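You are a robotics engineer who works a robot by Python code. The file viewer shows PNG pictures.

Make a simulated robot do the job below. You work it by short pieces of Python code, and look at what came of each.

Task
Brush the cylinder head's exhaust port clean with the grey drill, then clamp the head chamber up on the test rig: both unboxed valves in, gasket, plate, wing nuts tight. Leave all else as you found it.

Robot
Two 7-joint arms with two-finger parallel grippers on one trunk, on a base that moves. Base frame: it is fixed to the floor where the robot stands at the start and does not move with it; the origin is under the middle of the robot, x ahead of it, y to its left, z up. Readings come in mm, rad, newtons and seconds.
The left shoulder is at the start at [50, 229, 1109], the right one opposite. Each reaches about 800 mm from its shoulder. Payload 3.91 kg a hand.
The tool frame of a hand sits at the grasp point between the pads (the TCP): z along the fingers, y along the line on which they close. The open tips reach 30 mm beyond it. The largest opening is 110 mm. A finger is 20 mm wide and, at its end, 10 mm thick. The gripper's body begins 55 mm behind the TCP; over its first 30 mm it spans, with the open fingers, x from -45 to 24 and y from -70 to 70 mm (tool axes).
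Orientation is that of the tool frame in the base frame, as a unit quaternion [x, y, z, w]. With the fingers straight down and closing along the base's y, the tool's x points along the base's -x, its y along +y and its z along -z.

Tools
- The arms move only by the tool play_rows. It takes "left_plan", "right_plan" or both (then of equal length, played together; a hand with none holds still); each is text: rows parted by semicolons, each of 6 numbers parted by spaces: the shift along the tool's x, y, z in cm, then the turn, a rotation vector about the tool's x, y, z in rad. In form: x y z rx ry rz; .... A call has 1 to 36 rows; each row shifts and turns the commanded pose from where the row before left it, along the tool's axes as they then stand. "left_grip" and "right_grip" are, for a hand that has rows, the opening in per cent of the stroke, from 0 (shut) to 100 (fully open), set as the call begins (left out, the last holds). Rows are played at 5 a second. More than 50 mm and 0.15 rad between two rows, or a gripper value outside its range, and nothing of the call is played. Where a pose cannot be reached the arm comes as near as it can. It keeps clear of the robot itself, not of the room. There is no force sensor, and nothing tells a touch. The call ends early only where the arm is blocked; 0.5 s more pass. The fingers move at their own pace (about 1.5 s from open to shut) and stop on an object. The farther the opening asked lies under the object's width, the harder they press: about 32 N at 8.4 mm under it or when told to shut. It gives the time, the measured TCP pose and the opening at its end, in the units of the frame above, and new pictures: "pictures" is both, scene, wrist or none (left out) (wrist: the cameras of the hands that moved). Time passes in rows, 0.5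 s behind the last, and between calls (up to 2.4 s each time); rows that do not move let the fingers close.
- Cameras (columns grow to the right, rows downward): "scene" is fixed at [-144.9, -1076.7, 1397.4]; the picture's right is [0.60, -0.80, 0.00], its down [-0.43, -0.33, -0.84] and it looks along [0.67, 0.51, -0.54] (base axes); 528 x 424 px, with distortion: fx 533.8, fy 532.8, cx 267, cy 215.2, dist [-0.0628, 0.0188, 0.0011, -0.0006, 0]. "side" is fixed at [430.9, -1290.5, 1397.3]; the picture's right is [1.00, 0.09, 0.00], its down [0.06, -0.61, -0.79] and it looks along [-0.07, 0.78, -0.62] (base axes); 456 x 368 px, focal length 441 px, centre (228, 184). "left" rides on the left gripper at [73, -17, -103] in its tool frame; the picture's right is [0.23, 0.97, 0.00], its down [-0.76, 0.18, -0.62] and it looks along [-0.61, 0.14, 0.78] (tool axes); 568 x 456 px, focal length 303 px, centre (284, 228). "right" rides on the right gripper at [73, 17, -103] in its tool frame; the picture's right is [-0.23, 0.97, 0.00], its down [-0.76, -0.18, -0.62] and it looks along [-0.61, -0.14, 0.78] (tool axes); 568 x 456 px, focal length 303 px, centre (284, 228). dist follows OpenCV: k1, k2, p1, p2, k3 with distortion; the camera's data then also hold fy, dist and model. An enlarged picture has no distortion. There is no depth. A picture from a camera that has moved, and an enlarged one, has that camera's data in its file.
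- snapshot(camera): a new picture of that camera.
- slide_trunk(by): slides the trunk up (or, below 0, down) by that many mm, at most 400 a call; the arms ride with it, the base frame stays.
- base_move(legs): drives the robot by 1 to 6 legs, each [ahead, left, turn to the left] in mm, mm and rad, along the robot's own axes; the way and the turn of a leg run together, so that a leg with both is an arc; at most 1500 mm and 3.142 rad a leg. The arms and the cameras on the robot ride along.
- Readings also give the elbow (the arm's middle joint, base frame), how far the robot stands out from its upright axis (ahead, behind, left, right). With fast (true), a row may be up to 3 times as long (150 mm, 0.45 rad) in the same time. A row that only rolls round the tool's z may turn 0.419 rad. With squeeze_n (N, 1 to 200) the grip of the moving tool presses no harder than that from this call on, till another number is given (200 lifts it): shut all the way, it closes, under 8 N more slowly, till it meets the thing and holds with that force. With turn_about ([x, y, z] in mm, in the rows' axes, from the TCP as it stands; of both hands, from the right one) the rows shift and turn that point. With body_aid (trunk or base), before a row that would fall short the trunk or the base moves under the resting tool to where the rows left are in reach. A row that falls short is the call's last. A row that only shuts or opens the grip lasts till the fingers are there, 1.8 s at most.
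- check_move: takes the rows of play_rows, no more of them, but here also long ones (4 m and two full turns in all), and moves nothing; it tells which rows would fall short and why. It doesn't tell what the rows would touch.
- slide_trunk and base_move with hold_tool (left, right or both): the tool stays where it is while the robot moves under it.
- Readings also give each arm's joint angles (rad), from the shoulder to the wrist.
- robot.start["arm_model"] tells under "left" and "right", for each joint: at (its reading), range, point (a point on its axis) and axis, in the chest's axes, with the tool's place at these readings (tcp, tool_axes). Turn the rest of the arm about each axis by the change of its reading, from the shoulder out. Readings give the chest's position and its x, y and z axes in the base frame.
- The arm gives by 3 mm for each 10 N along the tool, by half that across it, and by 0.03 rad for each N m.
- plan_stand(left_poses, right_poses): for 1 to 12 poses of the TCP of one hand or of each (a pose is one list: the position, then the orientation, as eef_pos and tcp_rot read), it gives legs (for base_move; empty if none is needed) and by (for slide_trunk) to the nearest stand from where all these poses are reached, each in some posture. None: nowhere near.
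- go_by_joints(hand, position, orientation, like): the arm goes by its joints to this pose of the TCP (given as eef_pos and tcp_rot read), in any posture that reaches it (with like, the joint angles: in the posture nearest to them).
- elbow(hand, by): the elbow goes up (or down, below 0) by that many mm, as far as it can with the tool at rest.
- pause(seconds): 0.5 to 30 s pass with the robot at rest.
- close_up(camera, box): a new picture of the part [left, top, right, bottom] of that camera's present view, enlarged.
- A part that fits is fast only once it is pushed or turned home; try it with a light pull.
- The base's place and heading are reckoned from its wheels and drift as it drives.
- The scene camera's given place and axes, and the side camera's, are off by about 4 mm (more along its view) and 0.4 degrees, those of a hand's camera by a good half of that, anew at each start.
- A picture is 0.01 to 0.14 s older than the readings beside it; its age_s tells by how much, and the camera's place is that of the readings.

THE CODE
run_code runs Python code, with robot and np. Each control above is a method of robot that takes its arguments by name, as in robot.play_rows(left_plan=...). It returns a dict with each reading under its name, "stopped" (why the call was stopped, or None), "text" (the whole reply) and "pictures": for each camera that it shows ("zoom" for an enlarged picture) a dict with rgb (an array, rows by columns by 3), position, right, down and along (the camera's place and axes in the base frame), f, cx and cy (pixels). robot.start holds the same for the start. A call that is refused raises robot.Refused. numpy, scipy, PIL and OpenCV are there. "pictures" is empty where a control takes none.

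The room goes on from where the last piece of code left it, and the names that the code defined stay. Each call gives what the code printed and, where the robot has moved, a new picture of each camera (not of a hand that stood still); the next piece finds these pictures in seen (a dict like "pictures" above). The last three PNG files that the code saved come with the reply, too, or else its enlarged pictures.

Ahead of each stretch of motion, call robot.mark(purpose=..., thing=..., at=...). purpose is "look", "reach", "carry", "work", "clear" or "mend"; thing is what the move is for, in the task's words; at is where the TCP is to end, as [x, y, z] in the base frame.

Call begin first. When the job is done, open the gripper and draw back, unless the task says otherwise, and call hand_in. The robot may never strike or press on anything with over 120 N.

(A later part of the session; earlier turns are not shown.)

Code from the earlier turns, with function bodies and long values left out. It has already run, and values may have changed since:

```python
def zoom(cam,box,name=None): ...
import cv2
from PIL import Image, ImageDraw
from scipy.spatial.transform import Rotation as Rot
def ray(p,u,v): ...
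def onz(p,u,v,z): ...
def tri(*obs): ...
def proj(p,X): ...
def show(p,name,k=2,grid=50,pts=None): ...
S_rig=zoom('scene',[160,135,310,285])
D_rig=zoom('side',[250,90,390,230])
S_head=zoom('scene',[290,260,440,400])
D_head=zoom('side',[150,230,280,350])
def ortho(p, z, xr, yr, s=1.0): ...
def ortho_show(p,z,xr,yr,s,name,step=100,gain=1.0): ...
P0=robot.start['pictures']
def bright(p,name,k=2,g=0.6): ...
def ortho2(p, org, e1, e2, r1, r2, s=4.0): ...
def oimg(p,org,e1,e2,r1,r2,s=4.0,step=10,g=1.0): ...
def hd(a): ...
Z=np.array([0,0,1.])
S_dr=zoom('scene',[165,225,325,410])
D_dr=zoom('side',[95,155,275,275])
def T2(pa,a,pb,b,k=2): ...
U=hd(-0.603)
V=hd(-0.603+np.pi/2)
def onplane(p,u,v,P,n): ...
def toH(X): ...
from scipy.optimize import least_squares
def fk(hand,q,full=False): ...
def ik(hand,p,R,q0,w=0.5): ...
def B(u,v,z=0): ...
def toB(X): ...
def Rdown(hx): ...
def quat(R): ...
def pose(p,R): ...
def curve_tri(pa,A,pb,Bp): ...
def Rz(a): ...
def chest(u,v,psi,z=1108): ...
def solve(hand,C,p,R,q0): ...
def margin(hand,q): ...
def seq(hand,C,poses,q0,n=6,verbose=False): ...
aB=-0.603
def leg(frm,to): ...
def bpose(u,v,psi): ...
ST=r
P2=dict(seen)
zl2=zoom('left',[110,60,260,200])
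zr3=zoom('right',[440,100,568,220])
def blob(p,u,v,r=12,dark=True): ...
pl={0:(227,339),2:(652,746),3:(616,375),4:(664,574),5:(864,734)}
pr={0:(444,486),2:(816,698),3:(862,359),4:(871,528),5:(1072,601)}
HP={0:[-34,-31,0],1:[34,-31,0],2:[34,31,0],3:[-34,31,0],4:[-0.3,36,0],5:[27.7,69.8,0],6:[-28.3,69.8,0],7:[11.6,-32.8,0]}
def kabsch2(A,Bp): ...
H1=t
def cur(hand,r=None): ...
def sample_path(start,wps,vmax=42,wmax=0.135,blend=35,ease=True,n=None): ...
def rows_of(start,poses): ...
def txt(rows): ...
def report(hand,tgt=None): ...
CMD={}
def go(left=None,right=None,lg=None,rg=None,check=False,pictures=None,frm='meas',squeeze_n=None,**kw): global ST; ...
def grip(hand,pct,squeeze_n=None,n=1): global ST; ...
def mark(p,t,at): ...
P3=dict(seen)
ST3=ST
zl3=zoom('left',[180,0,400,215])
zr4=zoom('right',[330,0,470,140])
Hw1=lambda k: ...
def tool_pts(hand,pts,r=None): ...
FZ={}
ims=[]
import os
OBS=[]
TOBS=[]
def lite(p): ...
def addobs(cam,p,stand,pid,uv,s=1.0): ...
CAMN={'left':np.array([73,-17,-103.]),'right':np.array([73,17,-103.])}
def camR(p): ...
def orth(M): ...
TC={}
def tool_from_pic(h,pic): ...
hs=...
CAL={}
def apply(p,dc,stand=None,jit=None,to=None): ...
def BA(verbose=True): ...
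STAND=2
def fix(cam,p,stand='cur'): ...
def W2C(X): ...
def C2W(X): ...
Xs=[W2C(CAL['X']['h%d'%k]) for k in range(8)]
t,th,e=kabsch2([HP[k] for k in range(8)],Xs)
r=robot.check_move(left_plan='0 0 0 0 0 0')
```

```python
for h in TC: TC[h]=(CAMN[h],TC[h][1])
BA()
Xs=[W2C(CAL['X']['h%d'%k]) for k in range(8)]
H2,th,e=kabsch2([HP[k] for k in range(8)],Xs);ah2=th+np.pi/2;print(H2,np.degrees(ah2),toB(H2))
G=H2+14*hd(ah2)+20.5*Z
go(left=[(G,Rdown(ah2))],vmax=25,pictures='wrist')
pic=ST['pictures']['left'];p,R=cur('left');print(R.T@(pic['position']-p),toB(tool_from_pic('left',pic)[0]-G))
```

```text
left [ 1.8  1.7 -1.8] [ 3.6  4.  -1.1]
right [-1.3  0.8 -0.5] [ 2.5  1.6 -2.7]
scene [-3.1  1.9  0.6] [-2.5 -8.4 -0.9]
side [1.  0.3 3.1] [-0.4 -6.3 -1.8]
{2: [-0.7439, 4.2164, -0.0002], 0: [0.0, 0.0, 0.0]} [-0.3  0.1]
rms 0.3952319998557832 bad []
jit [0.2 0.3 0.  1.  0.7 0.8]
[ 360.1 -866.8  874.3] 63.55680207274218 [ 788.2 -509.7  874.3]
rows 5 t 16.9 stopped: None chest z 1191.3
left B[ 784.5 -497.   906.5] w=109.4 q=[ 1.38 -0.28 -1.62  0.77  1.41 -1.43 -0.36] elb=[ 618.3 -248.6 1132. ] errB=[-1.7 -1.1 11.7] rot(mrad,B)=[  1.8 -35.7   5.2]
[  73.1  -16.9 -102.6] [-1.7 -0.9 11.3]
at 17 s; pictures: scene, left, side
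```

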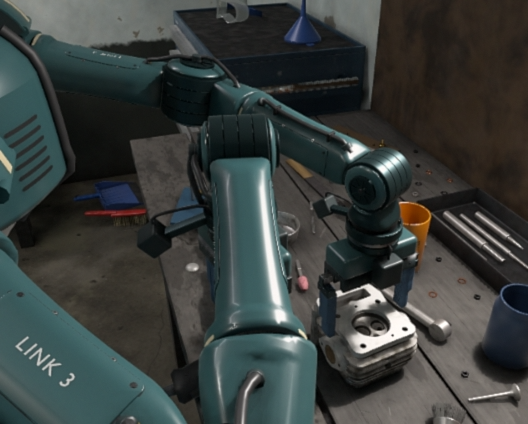

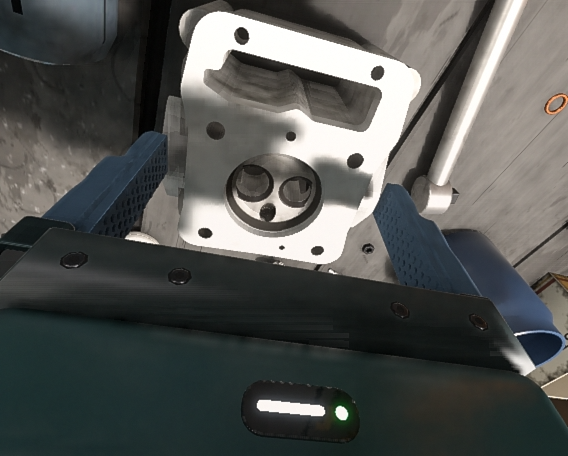

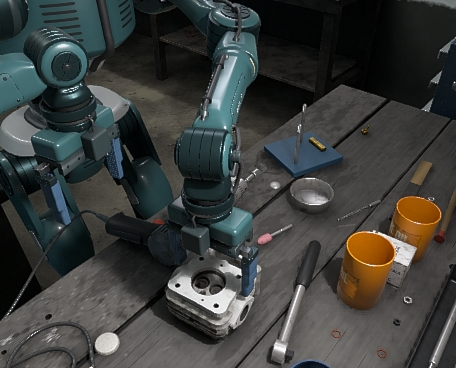

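```python
print(ST['text'])
tp,tR=tool_from_pic('left',seen['left']);print(toB(tp-G),toB(1000*Rot.from_matrix(tR@Rdown(ah2).T).as_rotvec()))
a=zoom('side',[160,225,280,325]);bright(a,'z1.png',g=0.8)
b=zoom('scene',[300,260,440,380]);bright(b,'z2.png',g=0.8)
c=zoom('left',[130,0,430,270]);bright(c,'z3.png',g=0.9)
```

```text
clock: 16.9
left_eef_pos: [364.3, -854.2, 906.5]
left_tcp_rot: [0.849, 0.529, 0.008, 0.016]
left_gripper_width: 109.4
left_joint angles: [1.379, -0.279, -1.616, 0.771, 1.405, -1.429, -0.356]
left_elbow: [368.3, -555.4, 1132.0]
right_eef_pos: [174.9, -800.2, 999.7]
right_tcp_rot: [0.185, 0.983, 0.0, 0.003]
right_gripper_width: 110.1
right_joint angles: [1.178, 0.946, -1.154, 2.354, -1.669, 1.792, -2.023]
right_elbow: [-52.5, -985.7, 1123.4]
left joints allow a turn about the tool's z of: [2.618, -3.316]
trunk travel left (down, up): [-408.0, 95.0]
robot x, y, heading: [18.4, -467.0, -0.602]
stands out: [573.0, 295.0, 295.0, 536.0]
chest position: [19.1, -464.8, 1191.3]
chest axes: [[0.8238, -0.5669, 0.0031], [0.5669, 0.8238, -0.0008], [-0.0021, 0.0024, 1.0]]
[-1.7 -0.9 11.3] [  2.3 -35.1   5. ]
at 17 s; pictures: z1.png, z2.png, z3.png
```

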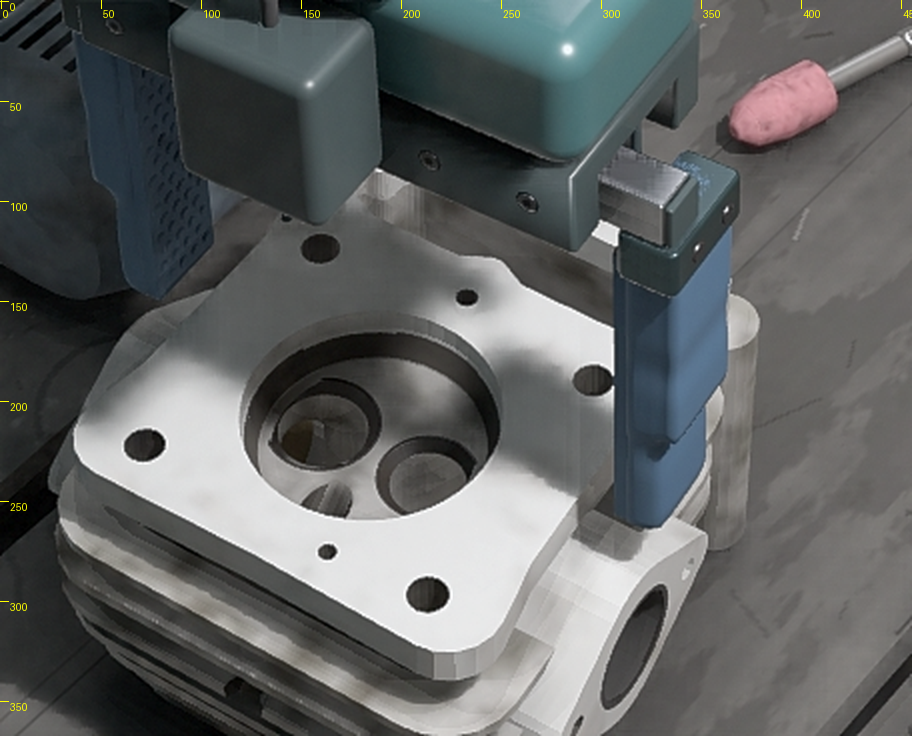

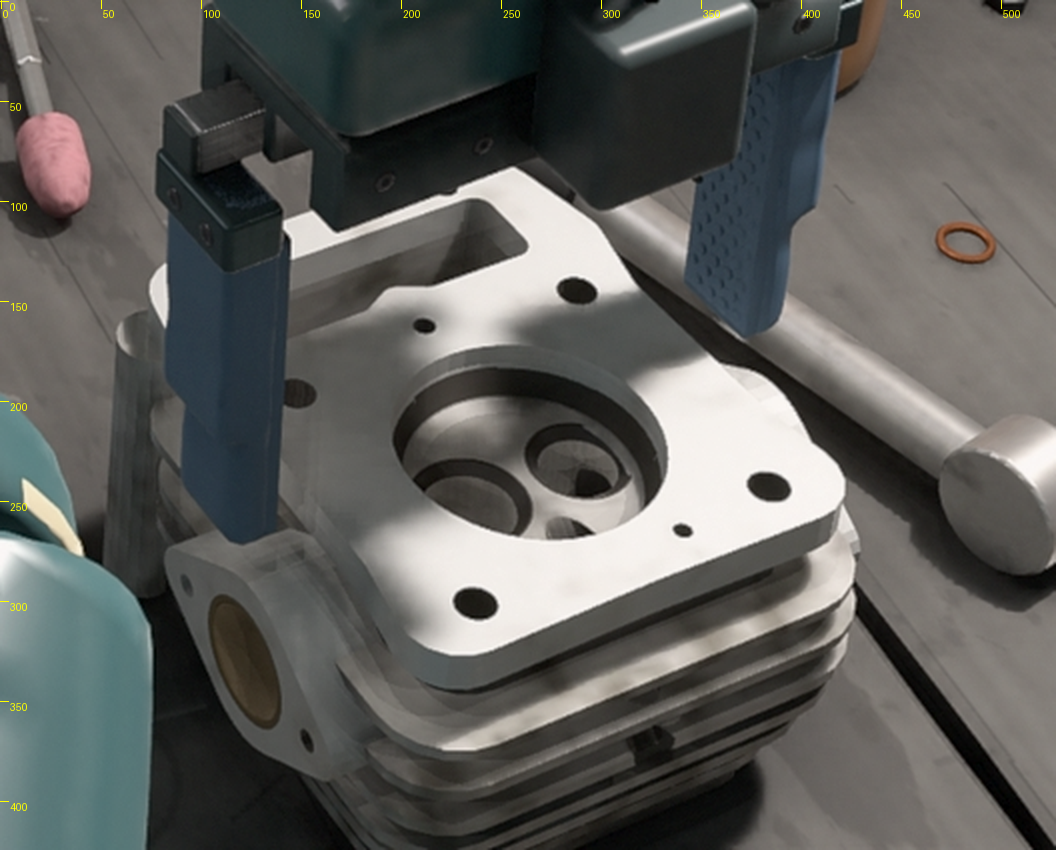

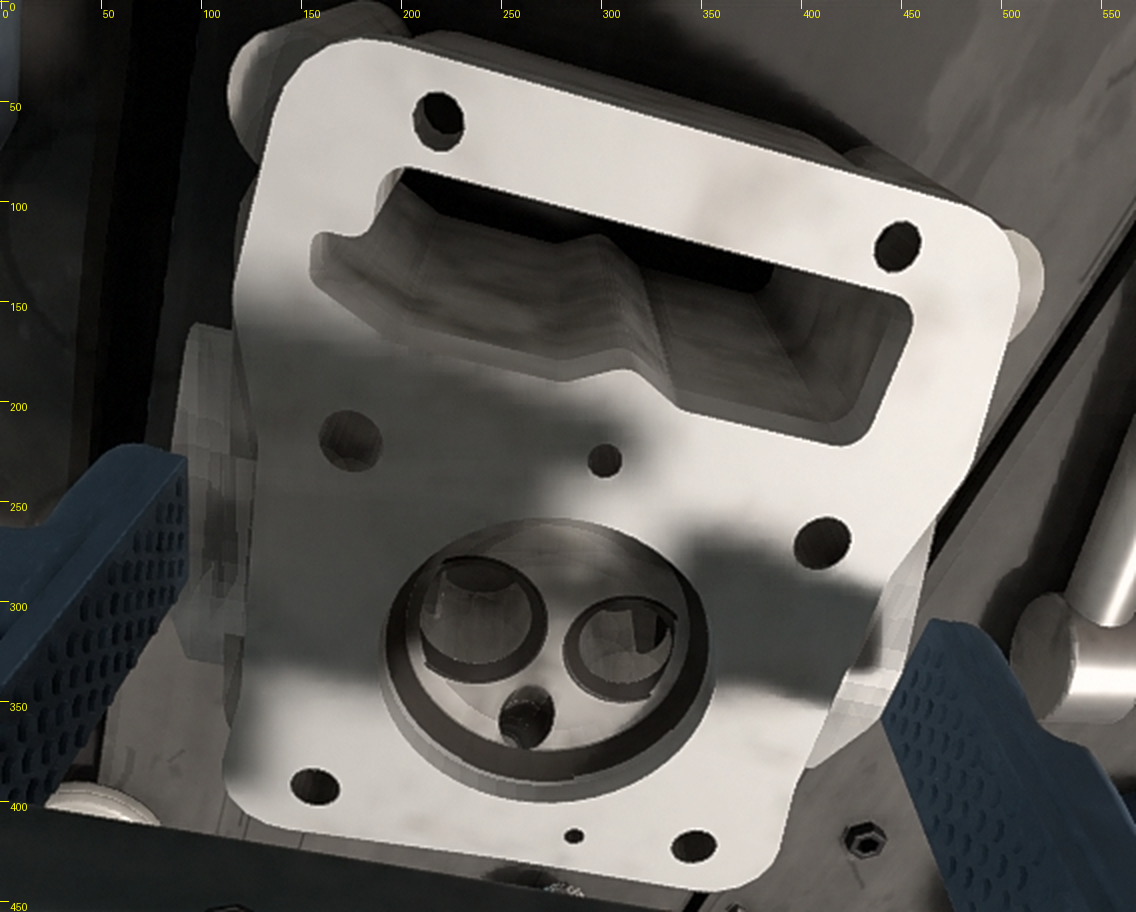

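```python
P4=dict(seen);zl4=c;Dz4=a;Sz4=b
for k,uv in {0:(314.5,786.5),1:(694,846),2:(822,543),3:(350.5,440.5),4:(604,460.5),5:(897.5,246),6:(438.5,121.5),7:(574,836)}.items(): addobs('left',zl4,2,'h%d'%k,(uv[0]/2-.25,uv[1]/2-.25),0.6)
BA()
Xs=[W2C(CAL['X']['h%d'%k]) for k in range(8)]
H2,th,e=kabsch2([HP[k] for k in range(8)],Xs);ah2=th+np.pi/2;print(H2,np.degrees(ah2),toB(H2))
fs,fd=fix('scene',Sz4),fix('side',Dz4)
tips=[tp+tR@np.array([sx*9.7,sy*54.7,30]) for sy in(-1,1) for sx in (1,-1)]
print([Rz(th).T@(X-H2) for X in tips])
print([2*proj(fs,X)+.5 for X in tips],[2*proj(fd,X)+.5 for X in tips])
for n,a_,b_ in [('exh -x',(747,337),(617,519)),]:
    X,e=T2(fs,a_,fd,b_);print(n,Rz(th).T@(X-H2),e)
show(fs,'z1.png',pts=tips);show(fd,'z2.png',pts=tips)
```

```text
left [ 2.2  1.4 -1.9] [ 2.   2.1 -1.8]
right [-1.2  0.6 -0.5] [ 1.2  1.4 -2.4]
scene [-3.5  1.4  1.4] [-2.3 -8.3 -1.3]
side [ 1.  -0.5  4. ] [-0.6 -6.3 -2.2]
{2: [-1.5893, 4.6083, 0.0012], 0: [0.0, 0.0, 0.0]} [-0.3  0.1]
rms 0.3907971847072792 bad []
jit [0.3 0.7 0.2 2.1 1.  0.8]
[ 359.8 -867.2  875.1] 63.49070010262958 [ 788.1 -510.2  875.1]
[array([-55.4,  23.1,  -0.9]), array([-55.3,   3.7,  -0.9]), array([53.9, 23.8,  2.9]), array([54. ,  4.4,  3. ])]
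[array([224.1, 456.5]), array([277.9, 521.4]), array([679.3, 271.8]), array([739.2, 329.8])] [array([217.7, 235.5]), array([163.7, 293.8]), array([660.1, 435.7]), array([611.1, 502.4])]
exh -x [56.   3.6  0.5] [0.3, 0.3]
at 17 s; pictures: z1.png, z2.png
```

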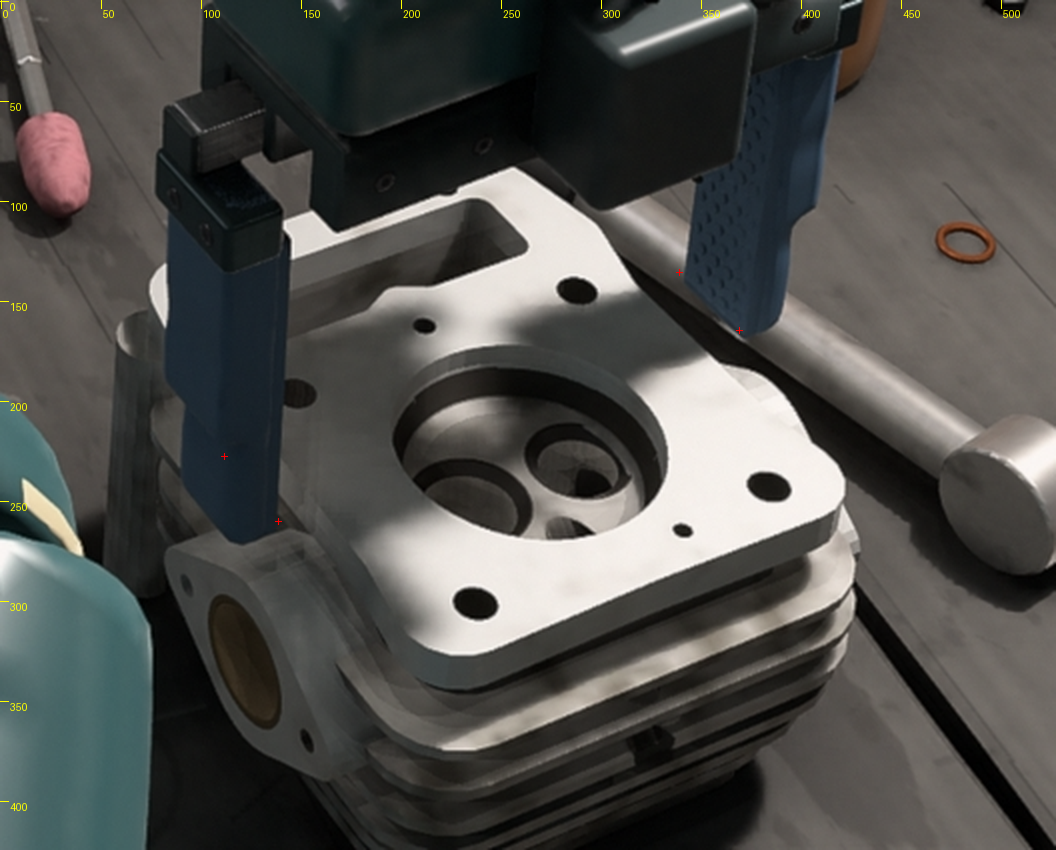

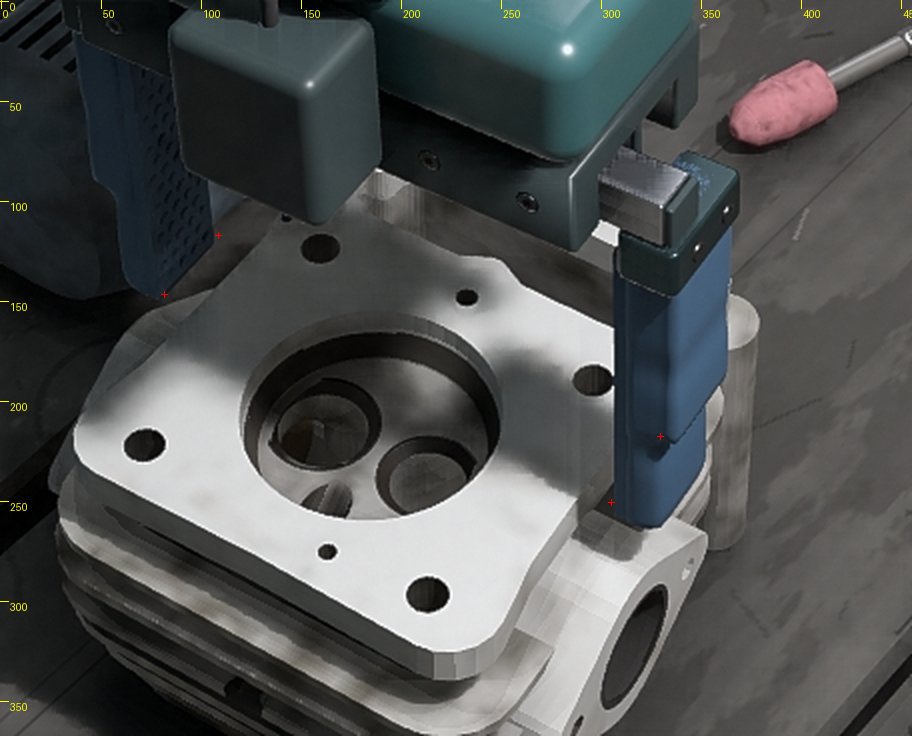

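```python
ex2,ey2=hd(ah2-np.pi/2),hd(ah2)
fS,fD=fix('scene',S_head),fix('side',D_head)
ims=[]
for z in (-13,-16):
    ims.append(np.hstack([oimg(p,H2+z*Z,ex2,ey2,(-70,70),(-65,20),s=4,g=0.7) for p in (fS,fD)]))
Image.fromarray(np.vstack(ims)).save('z1.png')
Image.fromarray(np.hstack([oimg(fix('left',zl3),H2,ex2,ey2,(-70,70),(-55,85),s=4,g=0.7),oimg(fix('left',zl4),H2,ex2,ey2,(-70,70),(-55,85),s=4,g=0.7)])).save('z2.png')
Image.fromarray(np.hstack([oimg(fix('right',zr3),H2-14*Z,ex2,ey2,(-80,60),(-65,85),s=4,g=0.7),oimg(fix('left',zl2),H2-14*Z,ex2,ey2,(-80,60),(-65,85),s=4,g=0.7)])).save('z3.png')
```

```text
at 17 s; pictures: z1.png, z2.png, z3.png
```

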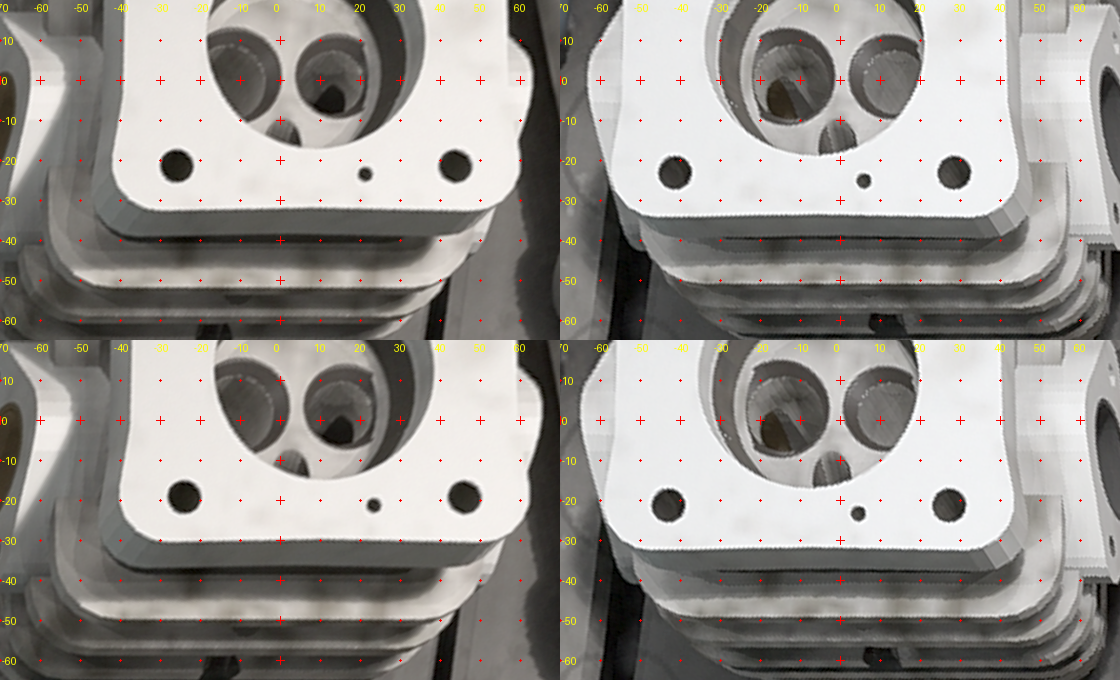

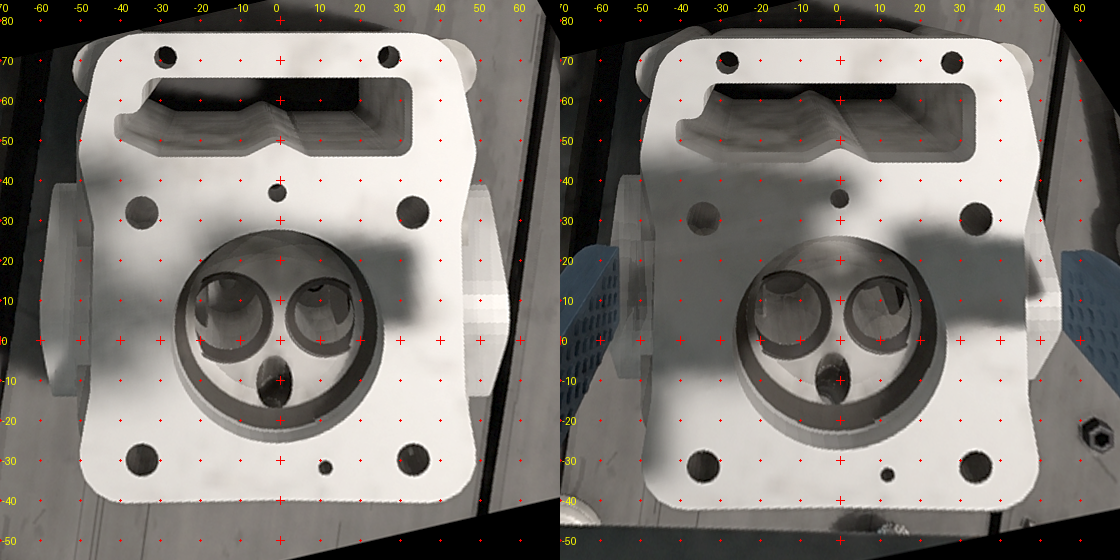

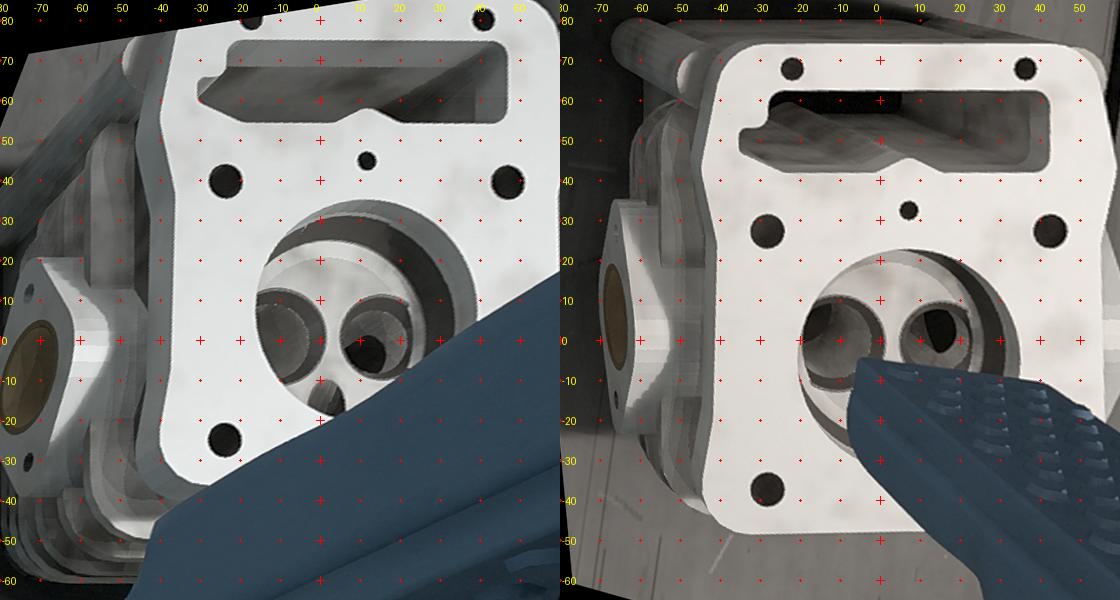

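```python
mark("mend","cylinder head",H2-2.5*ey2+45*Z)
p,R=cur('left');RL=Rdown(ah2+np.pi/2)
go(left=[(p+18*Z,Rdown(ah2)),(H2-2.5*ey2+50*Z,Rdown(ah2+1.2)),(H2-2.5*ey2+42*Z,RL)],lg=98,blend=8,pictures='wrist')
```

```text
rows 14 t 20.2 stopped: None chest z 1191.9
left B[ 791.3 -511.8  905.4] w=109.9 q=[ 1.37 -0.41 -1.59  0.51  1.46 -1.45  1.07] elb=[ 607.6 -282.9 1137.7] errB=[  2.8   0.9 -11.7] rot(mrad,B)=[-7.9 31.3  0.4]
at 20 s; pictures: scene, left, side
```

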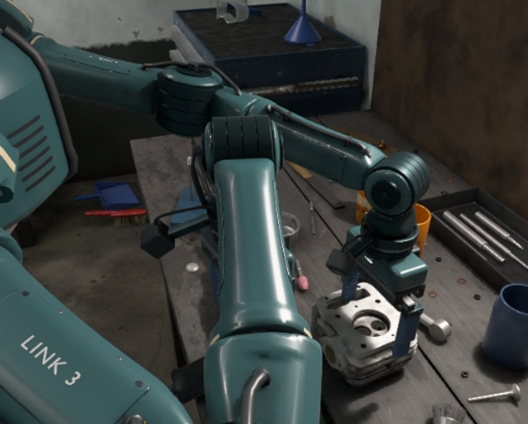

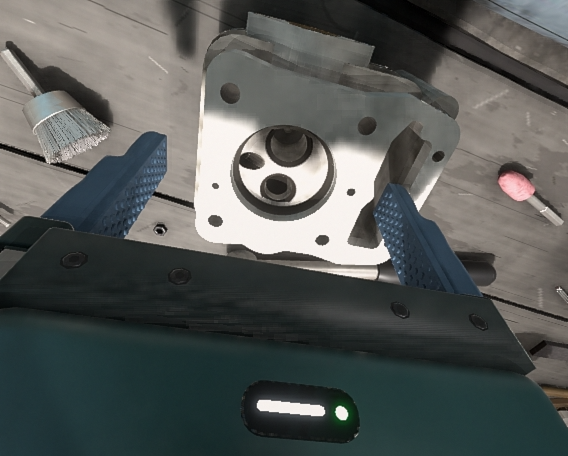

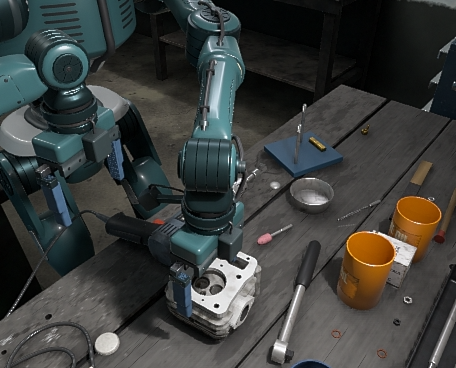

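```python
P5=dict(seen);zl5=zoom('left',[185,30,465,280]);bright(zl5,'z1.png',g=0.8)
def Rh_(a): return Rz(a-np.pi/2)
def meas_head(z,Hc,a,ks=range(8),cam='left'):
    f=fix(cam,z);Xs=[];A=[];uv={}
    for k in ks:
        X=Hc+Rh_(a)@np.array(HP[k]);u,v=proj(f,X);sc=f['f']/((X-f['position'])@f['along'])
        if not(5<u<z['rgb'].shape[1]-5 and 5<v<z['rgb'].shape[0]-5): continue
        b=blob(z,u,v,int(sc*(6.5 if k<4 else 4.8)));uv[k]=b;Xs.append(onz(f,*b,Hc[2]));A.append(HP[k])
    t,th,e=kabsch2(A,Xs);return t,th+np.pi/2,e,uv
t,a_,e,uv=meas_head(zl5,H2,ah2,ks=[0,1,2,3,4,6,7]);print(Rh_(ah2).T@(t-H2),np.degrees(a_-ah2),e,uv)
tp,tR=tool_from_pic('left',zl5)
print([Rh_(a_).T@(tp+tR@np.array([sx*9.7,sy*55,30])-t) for sy in(-1,1) for sx in (1,-1)])
bright(zoom('side',[160,225,280,325]),'z2.png',g=0.8)
zs5=zoom('left',[240,110,335,215]);bright(zs5,'z3.png',g=0.7)
```

```text
[ 2.  -0.7 -0. ] 0.32035483576677637 0.4836908078639226 {0: (np.float64(110.32275355153446), np.float64(115.90980383936922)), 1: (np.float64(83.6462632627049), np.float64(347.58661902732814)), 2: (np.float64(278.6429464464045), np.float64(382.83233078500075)), 3: (np.float64(360.6958768731616), np.float64(175.11478778918544)), 4: (np.float64(330.9749333454412), np.float64(295.4820301199896)), 6: (np.float64(490.0163541520269), np.float64(230.13858734731528)), 7: (np.float64(83.79558369895248), np.float64(284.03175840232126))}
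[array([-10.1, -57.2,   0.9]), array([  9.3, -57.3,   0.2]), array([-9.7, 52.8,  0.2]), array([ 9.7, 52.7, -0.4])]
at 20 s; pictures: z1.png, z2.png, z3.png
```

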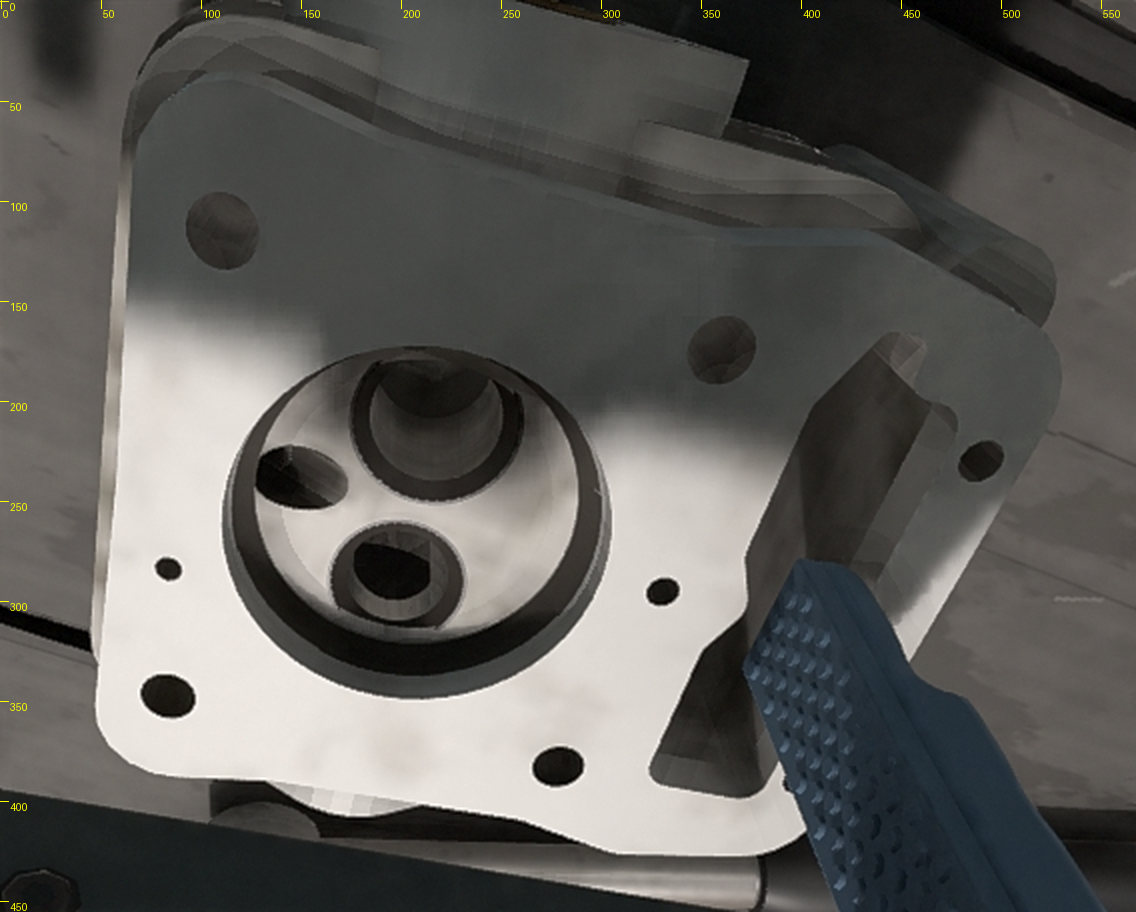

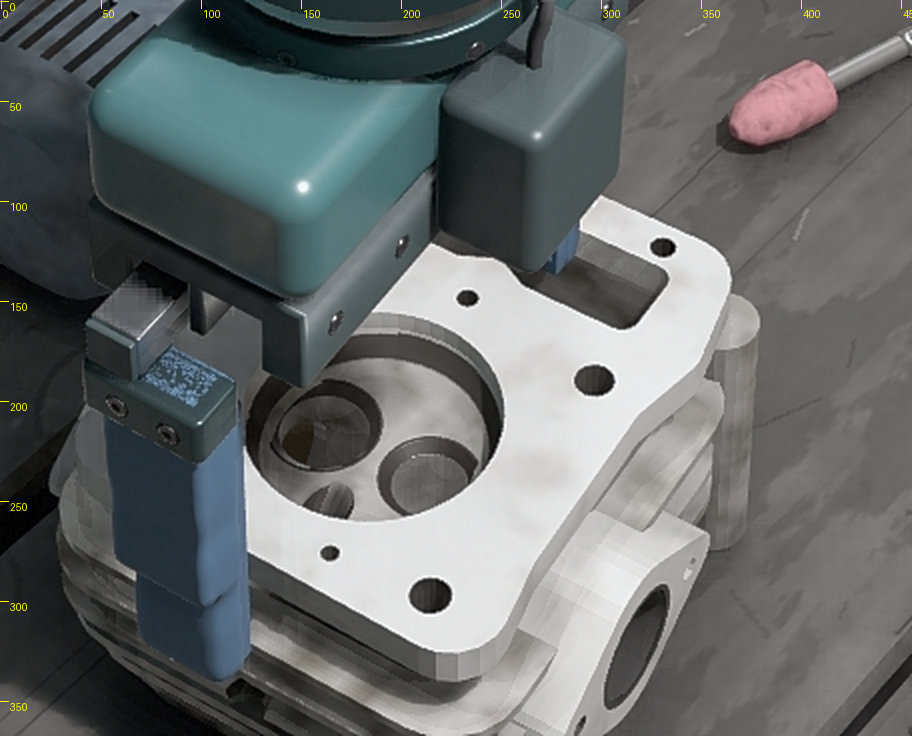

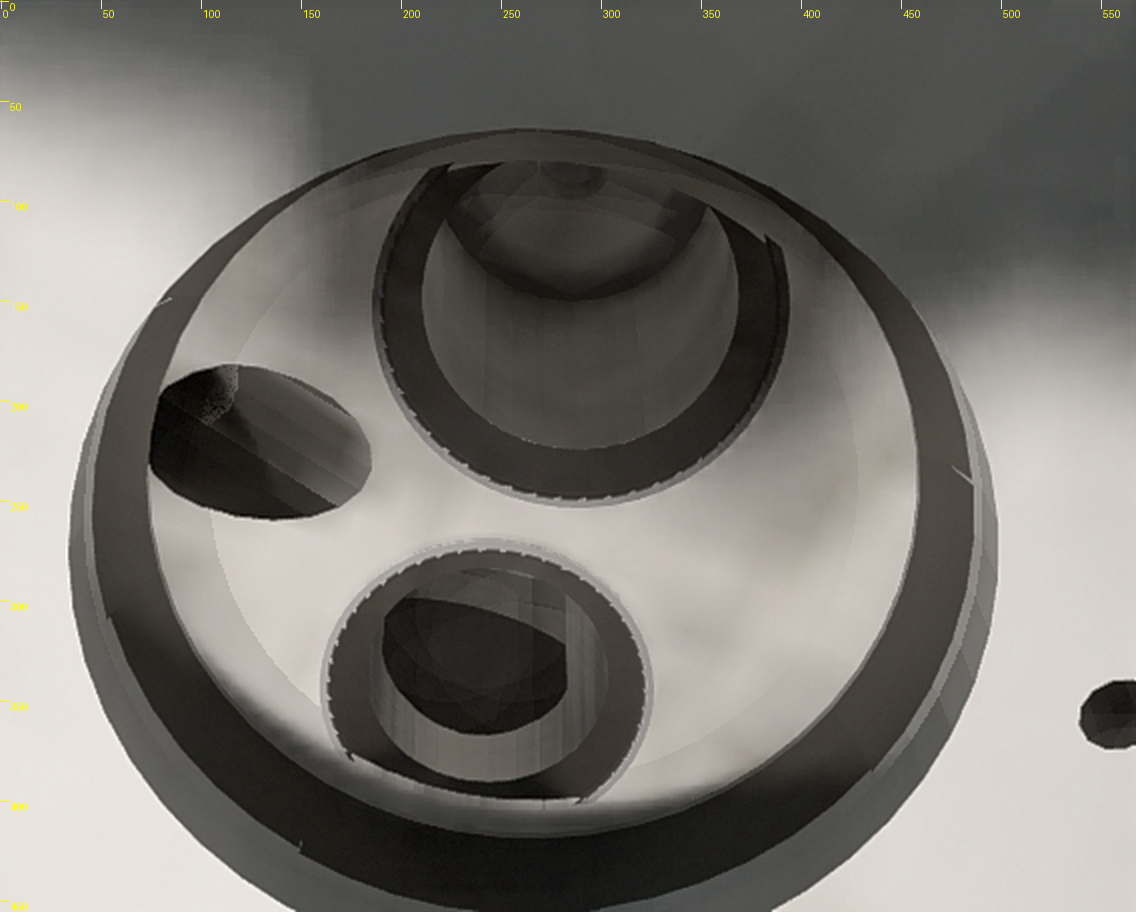

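```python
H3,ah3=t,a_;ey3=hd(ah3);ex3=hd(ah3-np.pi/2);RL=Rdown(ah3+np.pi/2)
CMD['left']=(tp,tR)
G=H3-3.3*ey3+8*Z
mark("reach","cylinder head",G)
go(left=[(G+15*Z,RL)],frm='cmd',vmax=6,pictures='wrist')
```

```text
rows 3 t 21.1 stopped: None chest z 1191.9
left B[ 792.1 -514.2  897.5] w=109.9 q=[ 1.36 -0.41 -1.61  0.53  1.43 -1.43  1.09] elb=[ 601.2 -284.9 1132.5] errB=[ 1.4 -0.3 -0.6] rot(mrad,B)=[ 2.6 -1.1 -5.2]
at 21 s; pictures: scene, left, side
```

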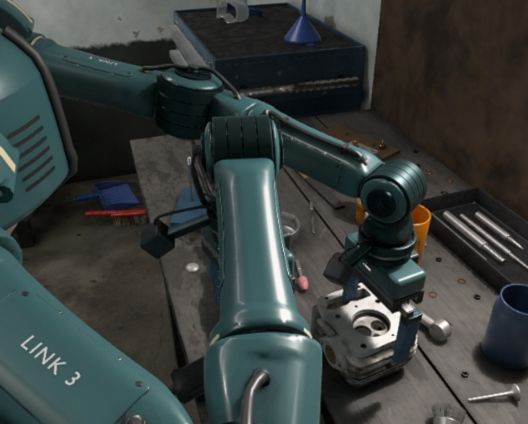

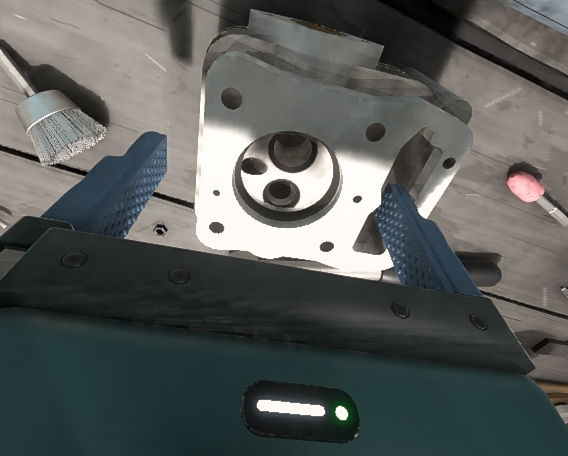

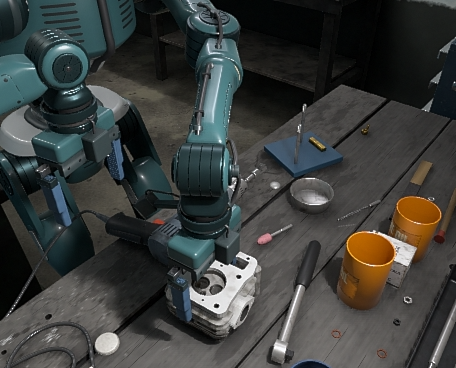

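```python
go(left=[(G-1*ex3+0.7*ey3,RL)],frm='cmd',vmax=8)
p,R=cur('left')
if p[2]-G[2]<2.5:
    grip('left',0,n=2)
```

```text
rows 4 t 22.3 stopped: None chest z 1187.9
left B[ 789.7 -513.5  883.8] w=109.9 q=[ 1.32 -0.41 -1.57  0.52  1.37 -1.43  1.08] elb=[ 599.  -285.  1119.4] errB=[ 0.1 -0.2  0.7] rot(mrad,B)=[ 2.6 -1.1 -5.2]
stopped: None
left B[ 789.3 -510.6  882.3] w=92.0 q=[ 1.32 -0.41 -1.57  0.52  1.37 -1.43  1.09] elb=[ 601.  -286.2 1118.3] errB=[-0.3  2.7 -0.8] rot(mrad,B)=[ 2.6 -1.1 -2.8]
at 23 s; pictures: scene, left, side
```

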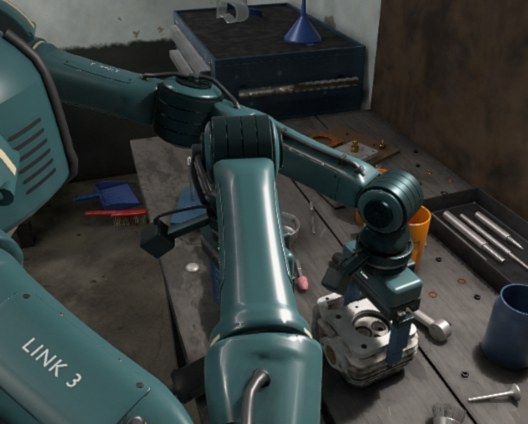

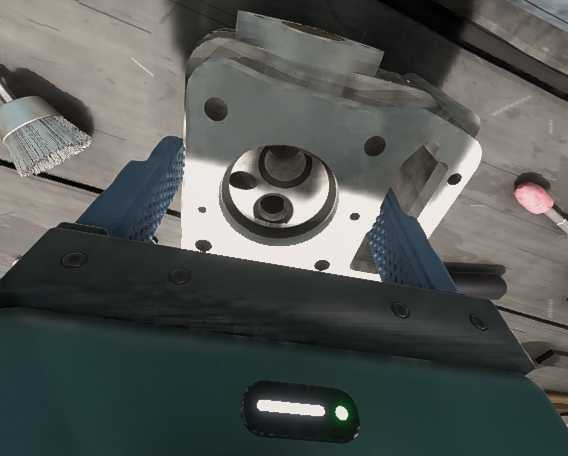

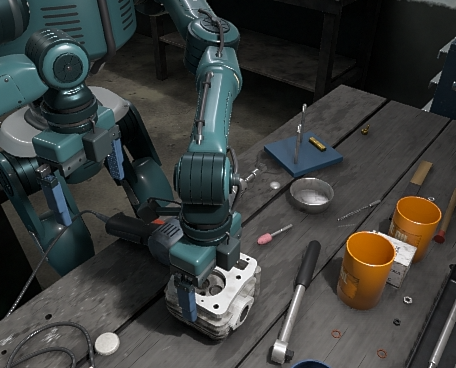

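```python
def pnp(f,pts,uvs,t0,R0):
    def res(x):
        R=Rot.from_rotvec(x[3:]/100).as_matrix()@R0
        return np.concatenate([proj(ff,t0+x[:3]+R@np.array(P,float))-uv for ff,P,uv in zip(f if isinstance(f,list) else [f]*len(pts),pts,uvs)])
    s=least_squares(res,np.zeros(6));return t0+s.x[:3],Rot.from_rotvec(s.x[3:]/100).as_matrix()@R0,np.sqrt((s.fun**2).mean())
HP={k:list(v) for k,v in HP.items()};HP[7]=[11.9,-32.9,0];HP[4]=[-0.1,35.9,0];HP[5]=[27.9,69.9,0];HP[6]=[-28.1,69.9,0]
def head_in_hand(t0,R0,ks=(0,1,2,3,4,6,7),name=None):
    z=zoom('left',[175,60,485,295]);f=fix('left',z);uv=[]
    for k in ks:
        X=t0+R0@np.array(HP[k]);u,v=proj(f,X);sc=f['f']/((X-f['position'])@f['along'])
        uv.append(blob(z,u,v,int(sc*(6.5 if k<4 else 4.6))))
    t,R,e=pnp(f,[HP[k] for k in ks],uv,t0,R0)
    tp,tR=tool_from_pic('left',z)
    if name: show(f,name,pts=[t+R@np.array(HP[k]) for k in HP])
    print('head B',toB(t),'tilt',1000*toB(R[:,2])[:2],'yaw',np.degrees(np.arctan2(*toB(R[:,0])[1::-1])),'rms %.2f'%e,'| in tool',tR.T@(t-tp),1000*Rot.from_matrix((tR.T@R)@np.array([[-1,0,0],[0,1,0],[0,0,-1.]])).as_rotvec())
    return t,R,tR.T@(t-tp),tR.T@R
Ht,HR,hit,hiR=head_in_hand(H3,Rh_(ah3),name='z1.png')
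f4=fix('right',zr4)
a=oimg(f4,[0,0,831],-V,U,(410,520),(520,640),s=5,g=0.55);b=oimg(fix('scene',S_dr),[0,0,831],-V,U,(410,520),(520,640),s=5,g=0.55)
Image.fromarray(np.hstack([a,b])).save('z2.png')
for n,a_,b_,c_ in [('trig tip',(393,537),(312,390),(803,532)),('pad top low',(278,767),(76,438),(260,28)),('pad top hi',(497,641),(236,482),(308,680))]:
    X,e=tri((fix('scene',S_dr),a_[0]/2,a_[1]/2),(fix('side',D_dr),b_[0]/2,b_[1]/2),(f4,c_[0]/2,c_[1]/2));print(n,toB(X),e)
DP={}
for n,a_,b_ in [('c1',(500,321),(497,311)),('c2',(613,403),(446,404)),('c3',(562,303),(541,326)),('c4',(550,424),(402,386)),('tip',(374,38),(855,121)),('sb',(569,563),(285,466)),('dm',(437,586),(248,423)),('db',(260,683),(119,385))]:
    X,e=T2(fix('scene',S_dr),a_,fix('side',D_dr),b_);DP[n]=X;print(n,toB(X),e)
```

```text
head B [ 789.2 -512.1  875. ] tilt [-88.6 -12.1] yaw 8.222329601416288 rms 2.55 | in tool [-0.2  0.1  6.7] [  5.2 -88.6   0.7]
trig tip [ 585.7 -434.3  827.1] [0.3, 0.5, 0.7]
pad top low [ 534.9 -508.2  824. ] [1.0, 2.1, 2.5]
pad top hi [ 604.6 -491.6  832.7] [1.5, 3.1, 4.1]
c1 [ 635.2 -384.2  860.5] [0.3, 0.3]
c2 [ 658.1 -434.   862.6] [0.2, 0.2]
c3 [ 656.3 -383.5  863.2] [0.7, 0.7]
c4 [ 637.4 -435.   860.1] [0.3, 0.3]
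tip [ 640.6 -168.2  829.5] [0.1, 0.1]
sb [ 628.5 -483.7  851.4] [0.0, 0.0]
dm [ 591.3 -469.5  839.2] [0.3, 0.3]
db [ 534.2 -483.5  833.3] [0.2, 0.2]
at 23 s; pictures: z1.png, z2.png
```

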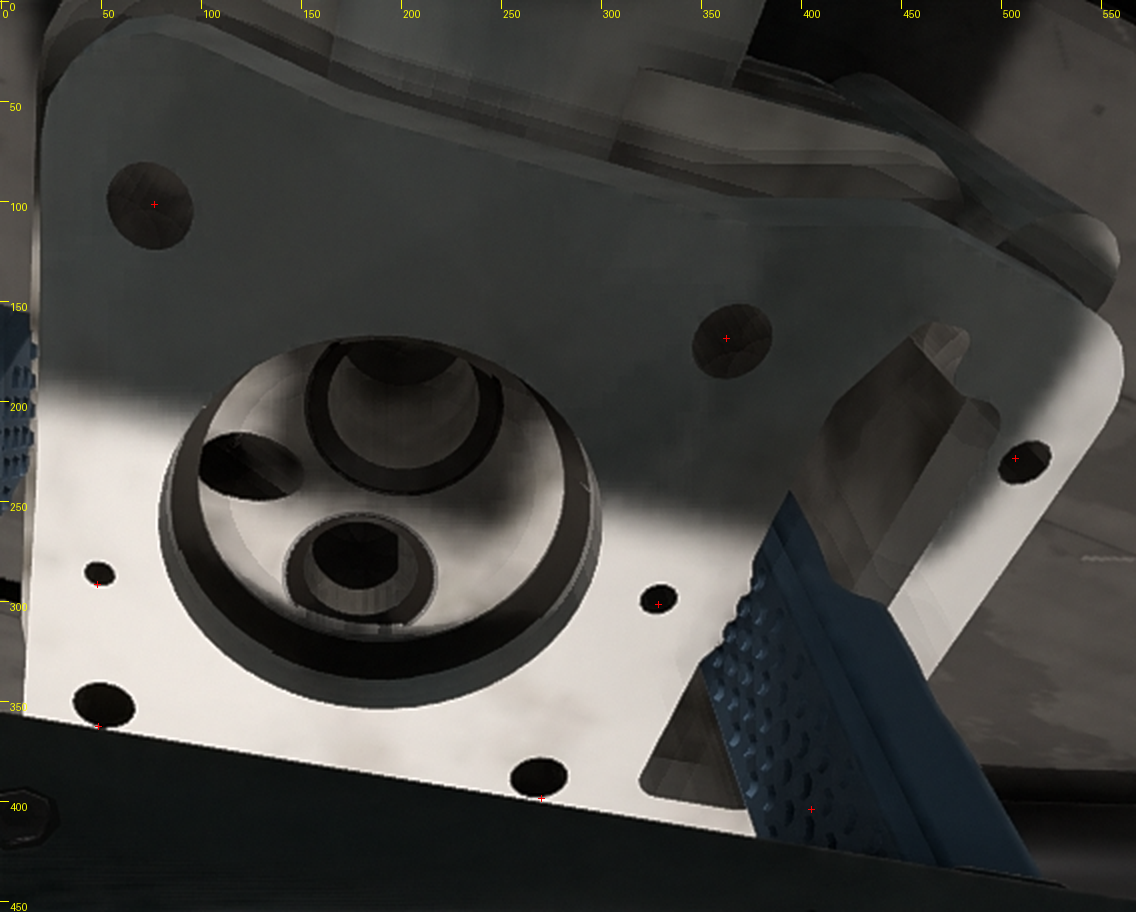

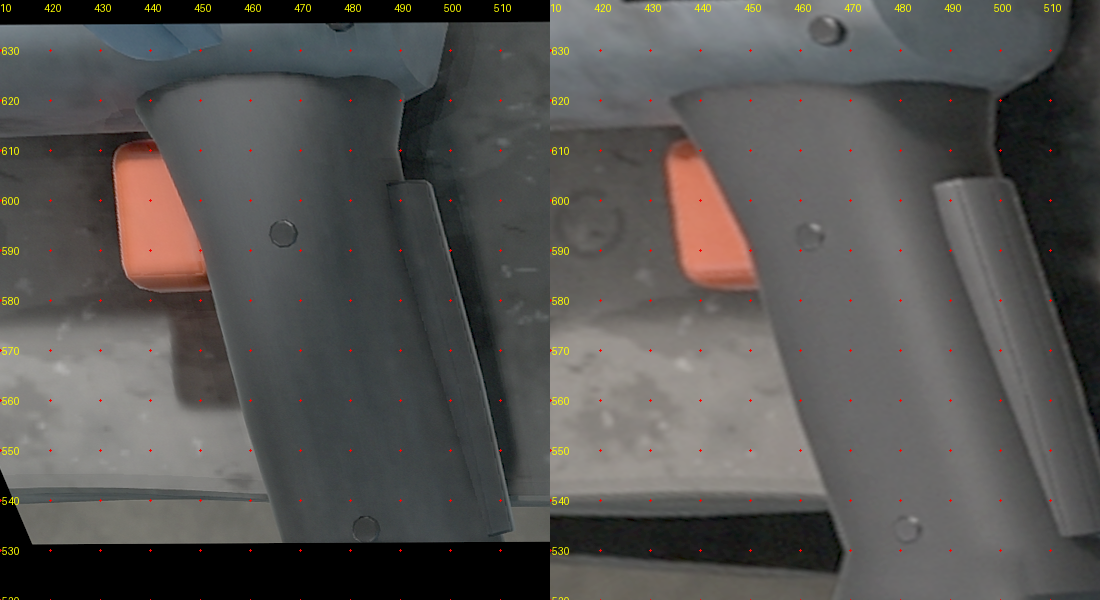

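```python
def hole_uv(z,f,X,R,rad):
    # find a dark round hole near X in the plane (X,R[:,0],R[:,1]); returns the pixel of its centre
    s=8;W=rad+4
    a=ortho2(f,X,R[:,0],R[:,1],(-W,W),(-W,W),s).astype(np.float32).mean(2)
    n=a.shape[0];yy,xx=np.mgrid[0:n,0:a.shape[1]]
    gx=cv2.Sobel(np.log(a+15),cv2.CV_32F,1,0,ksize=5);gy=cv2.Sobel(np.log(a+15),cv2.CV_32F,0,1,ksize=5)
    th=np.linspace(0,2*np.pi,48,endpoint=False);best=None
    from scipy.ndimage import map_coordinates as mc
    def score(cx,cy,r):
        x=cx+r*np.cos(th);y=cy+r*np.sin(th)
        v=mc(gx,[y,x],order=1)*np.cos(th)+mc(gy,[y,x],order=1)*np.sin(th)
        return np.sqrt(np.clip(v,0,None)).mean()
    c=W*s
    for dx in np.arange(-3.5,3.6,.5):
        for dy in np.arange(-3.5,3.6,.5):
            v=score(c+dx*s,c+dy*s,rad*s)
            if best is None or v>best[0]: best=(v,c+dx*s,c+dy*s)
    from scipy.optimize import minimize
    o=minimize(lambda x:-score(*x),[best[1],best[2],rad*s],method='Nelder-Mead',options=dict(initial_simplex=np.array([best[1],best[2],rad*s])+np.vstack([np.zeros(3),np.eye(3)*1.5]))).x
    P=X+R[:,0]*(o[0]/s-W)+R[:,1]*(W-o[1]/s)
    return proj(f,P),o[2]/s
HRAD={0:4,1:4,2:4,3:4,4:2.3,5:2.8,6:2.8,7:1.8}
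def head_in_hand(t0,R0,ks=(0,1,2,3,4,6,7),name=None):
    z=zoom('left',[175,60,485,295]);f=fix('left',z);t,R=t0,R0
    for it in range(2):
        o=[hole_uv(z,f,t+R@np.array(HP[k]),R,HRAD[k]) for k in ks]
        t,R,e=pnp(f,[HP[k] for k in ks],[x[0] for x in o],t,R)
    tp,tR=tool_from_pic('left',z)
    if name: show(f,name,pts=[t+R@np.array(HP[k]) for k in HP])
    print('head B',toB(t),'tilt',1000*toB(R[:,2])[:2],'yaw %.1f'%np.degrees(np.arctan2(*toB(R[:,0])[1::-1])),'rms %.2f'%e,'| in tool',tR.T@(t-tp),1000*Rot.from_matrix((tR.T@R)@np.array([[-1,0,0],[0,1,0],[0,0,-1.]])).as_rotvec(),np.array([x[1] for x in o]))
    return t,R,tR.T@(t-tp),tR.T@R
Ht,HR,hit,hiR=head_in_hand(H3,Rh_(ah3))
RB=Rdown(aB+np.pi/2+0.035)
p,R=CMD['left']
mark("carry","cylinder head",B(621,-195,968))
go(left=[(p+95*Z,R),(B(621,-195,972),RB)],frm='cmd',vmax=36,wmax=0.12,blend=40,pictures='wrist')
```

```text
head B [ 788.9 -512.3  874.3] tilt [ 0.9 -0.9] yaw 8.3 rms 0.15 | in tool [0.2 0.  7.5] [3.4 1.6 0. ] [4.2 4.  3.9 4.2 2.2 2.8 1.7]
rows 18 t 27.5 stopped: None chest z 1181.7
left B[ 624.1 -194.7  971.4] w=92.0 q=[ 1.45  0.92 -1.51  2.26  1.49 -1.59 -0.21] elb=[ 535.3   92.5 1157.4] errB=[ 3.1  0.3 -0.6] rot(mrad,B)=[ 2.7  0.9 -6.7]
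at 27 s; pictures: scene, left, side, 084_zoom.png
```

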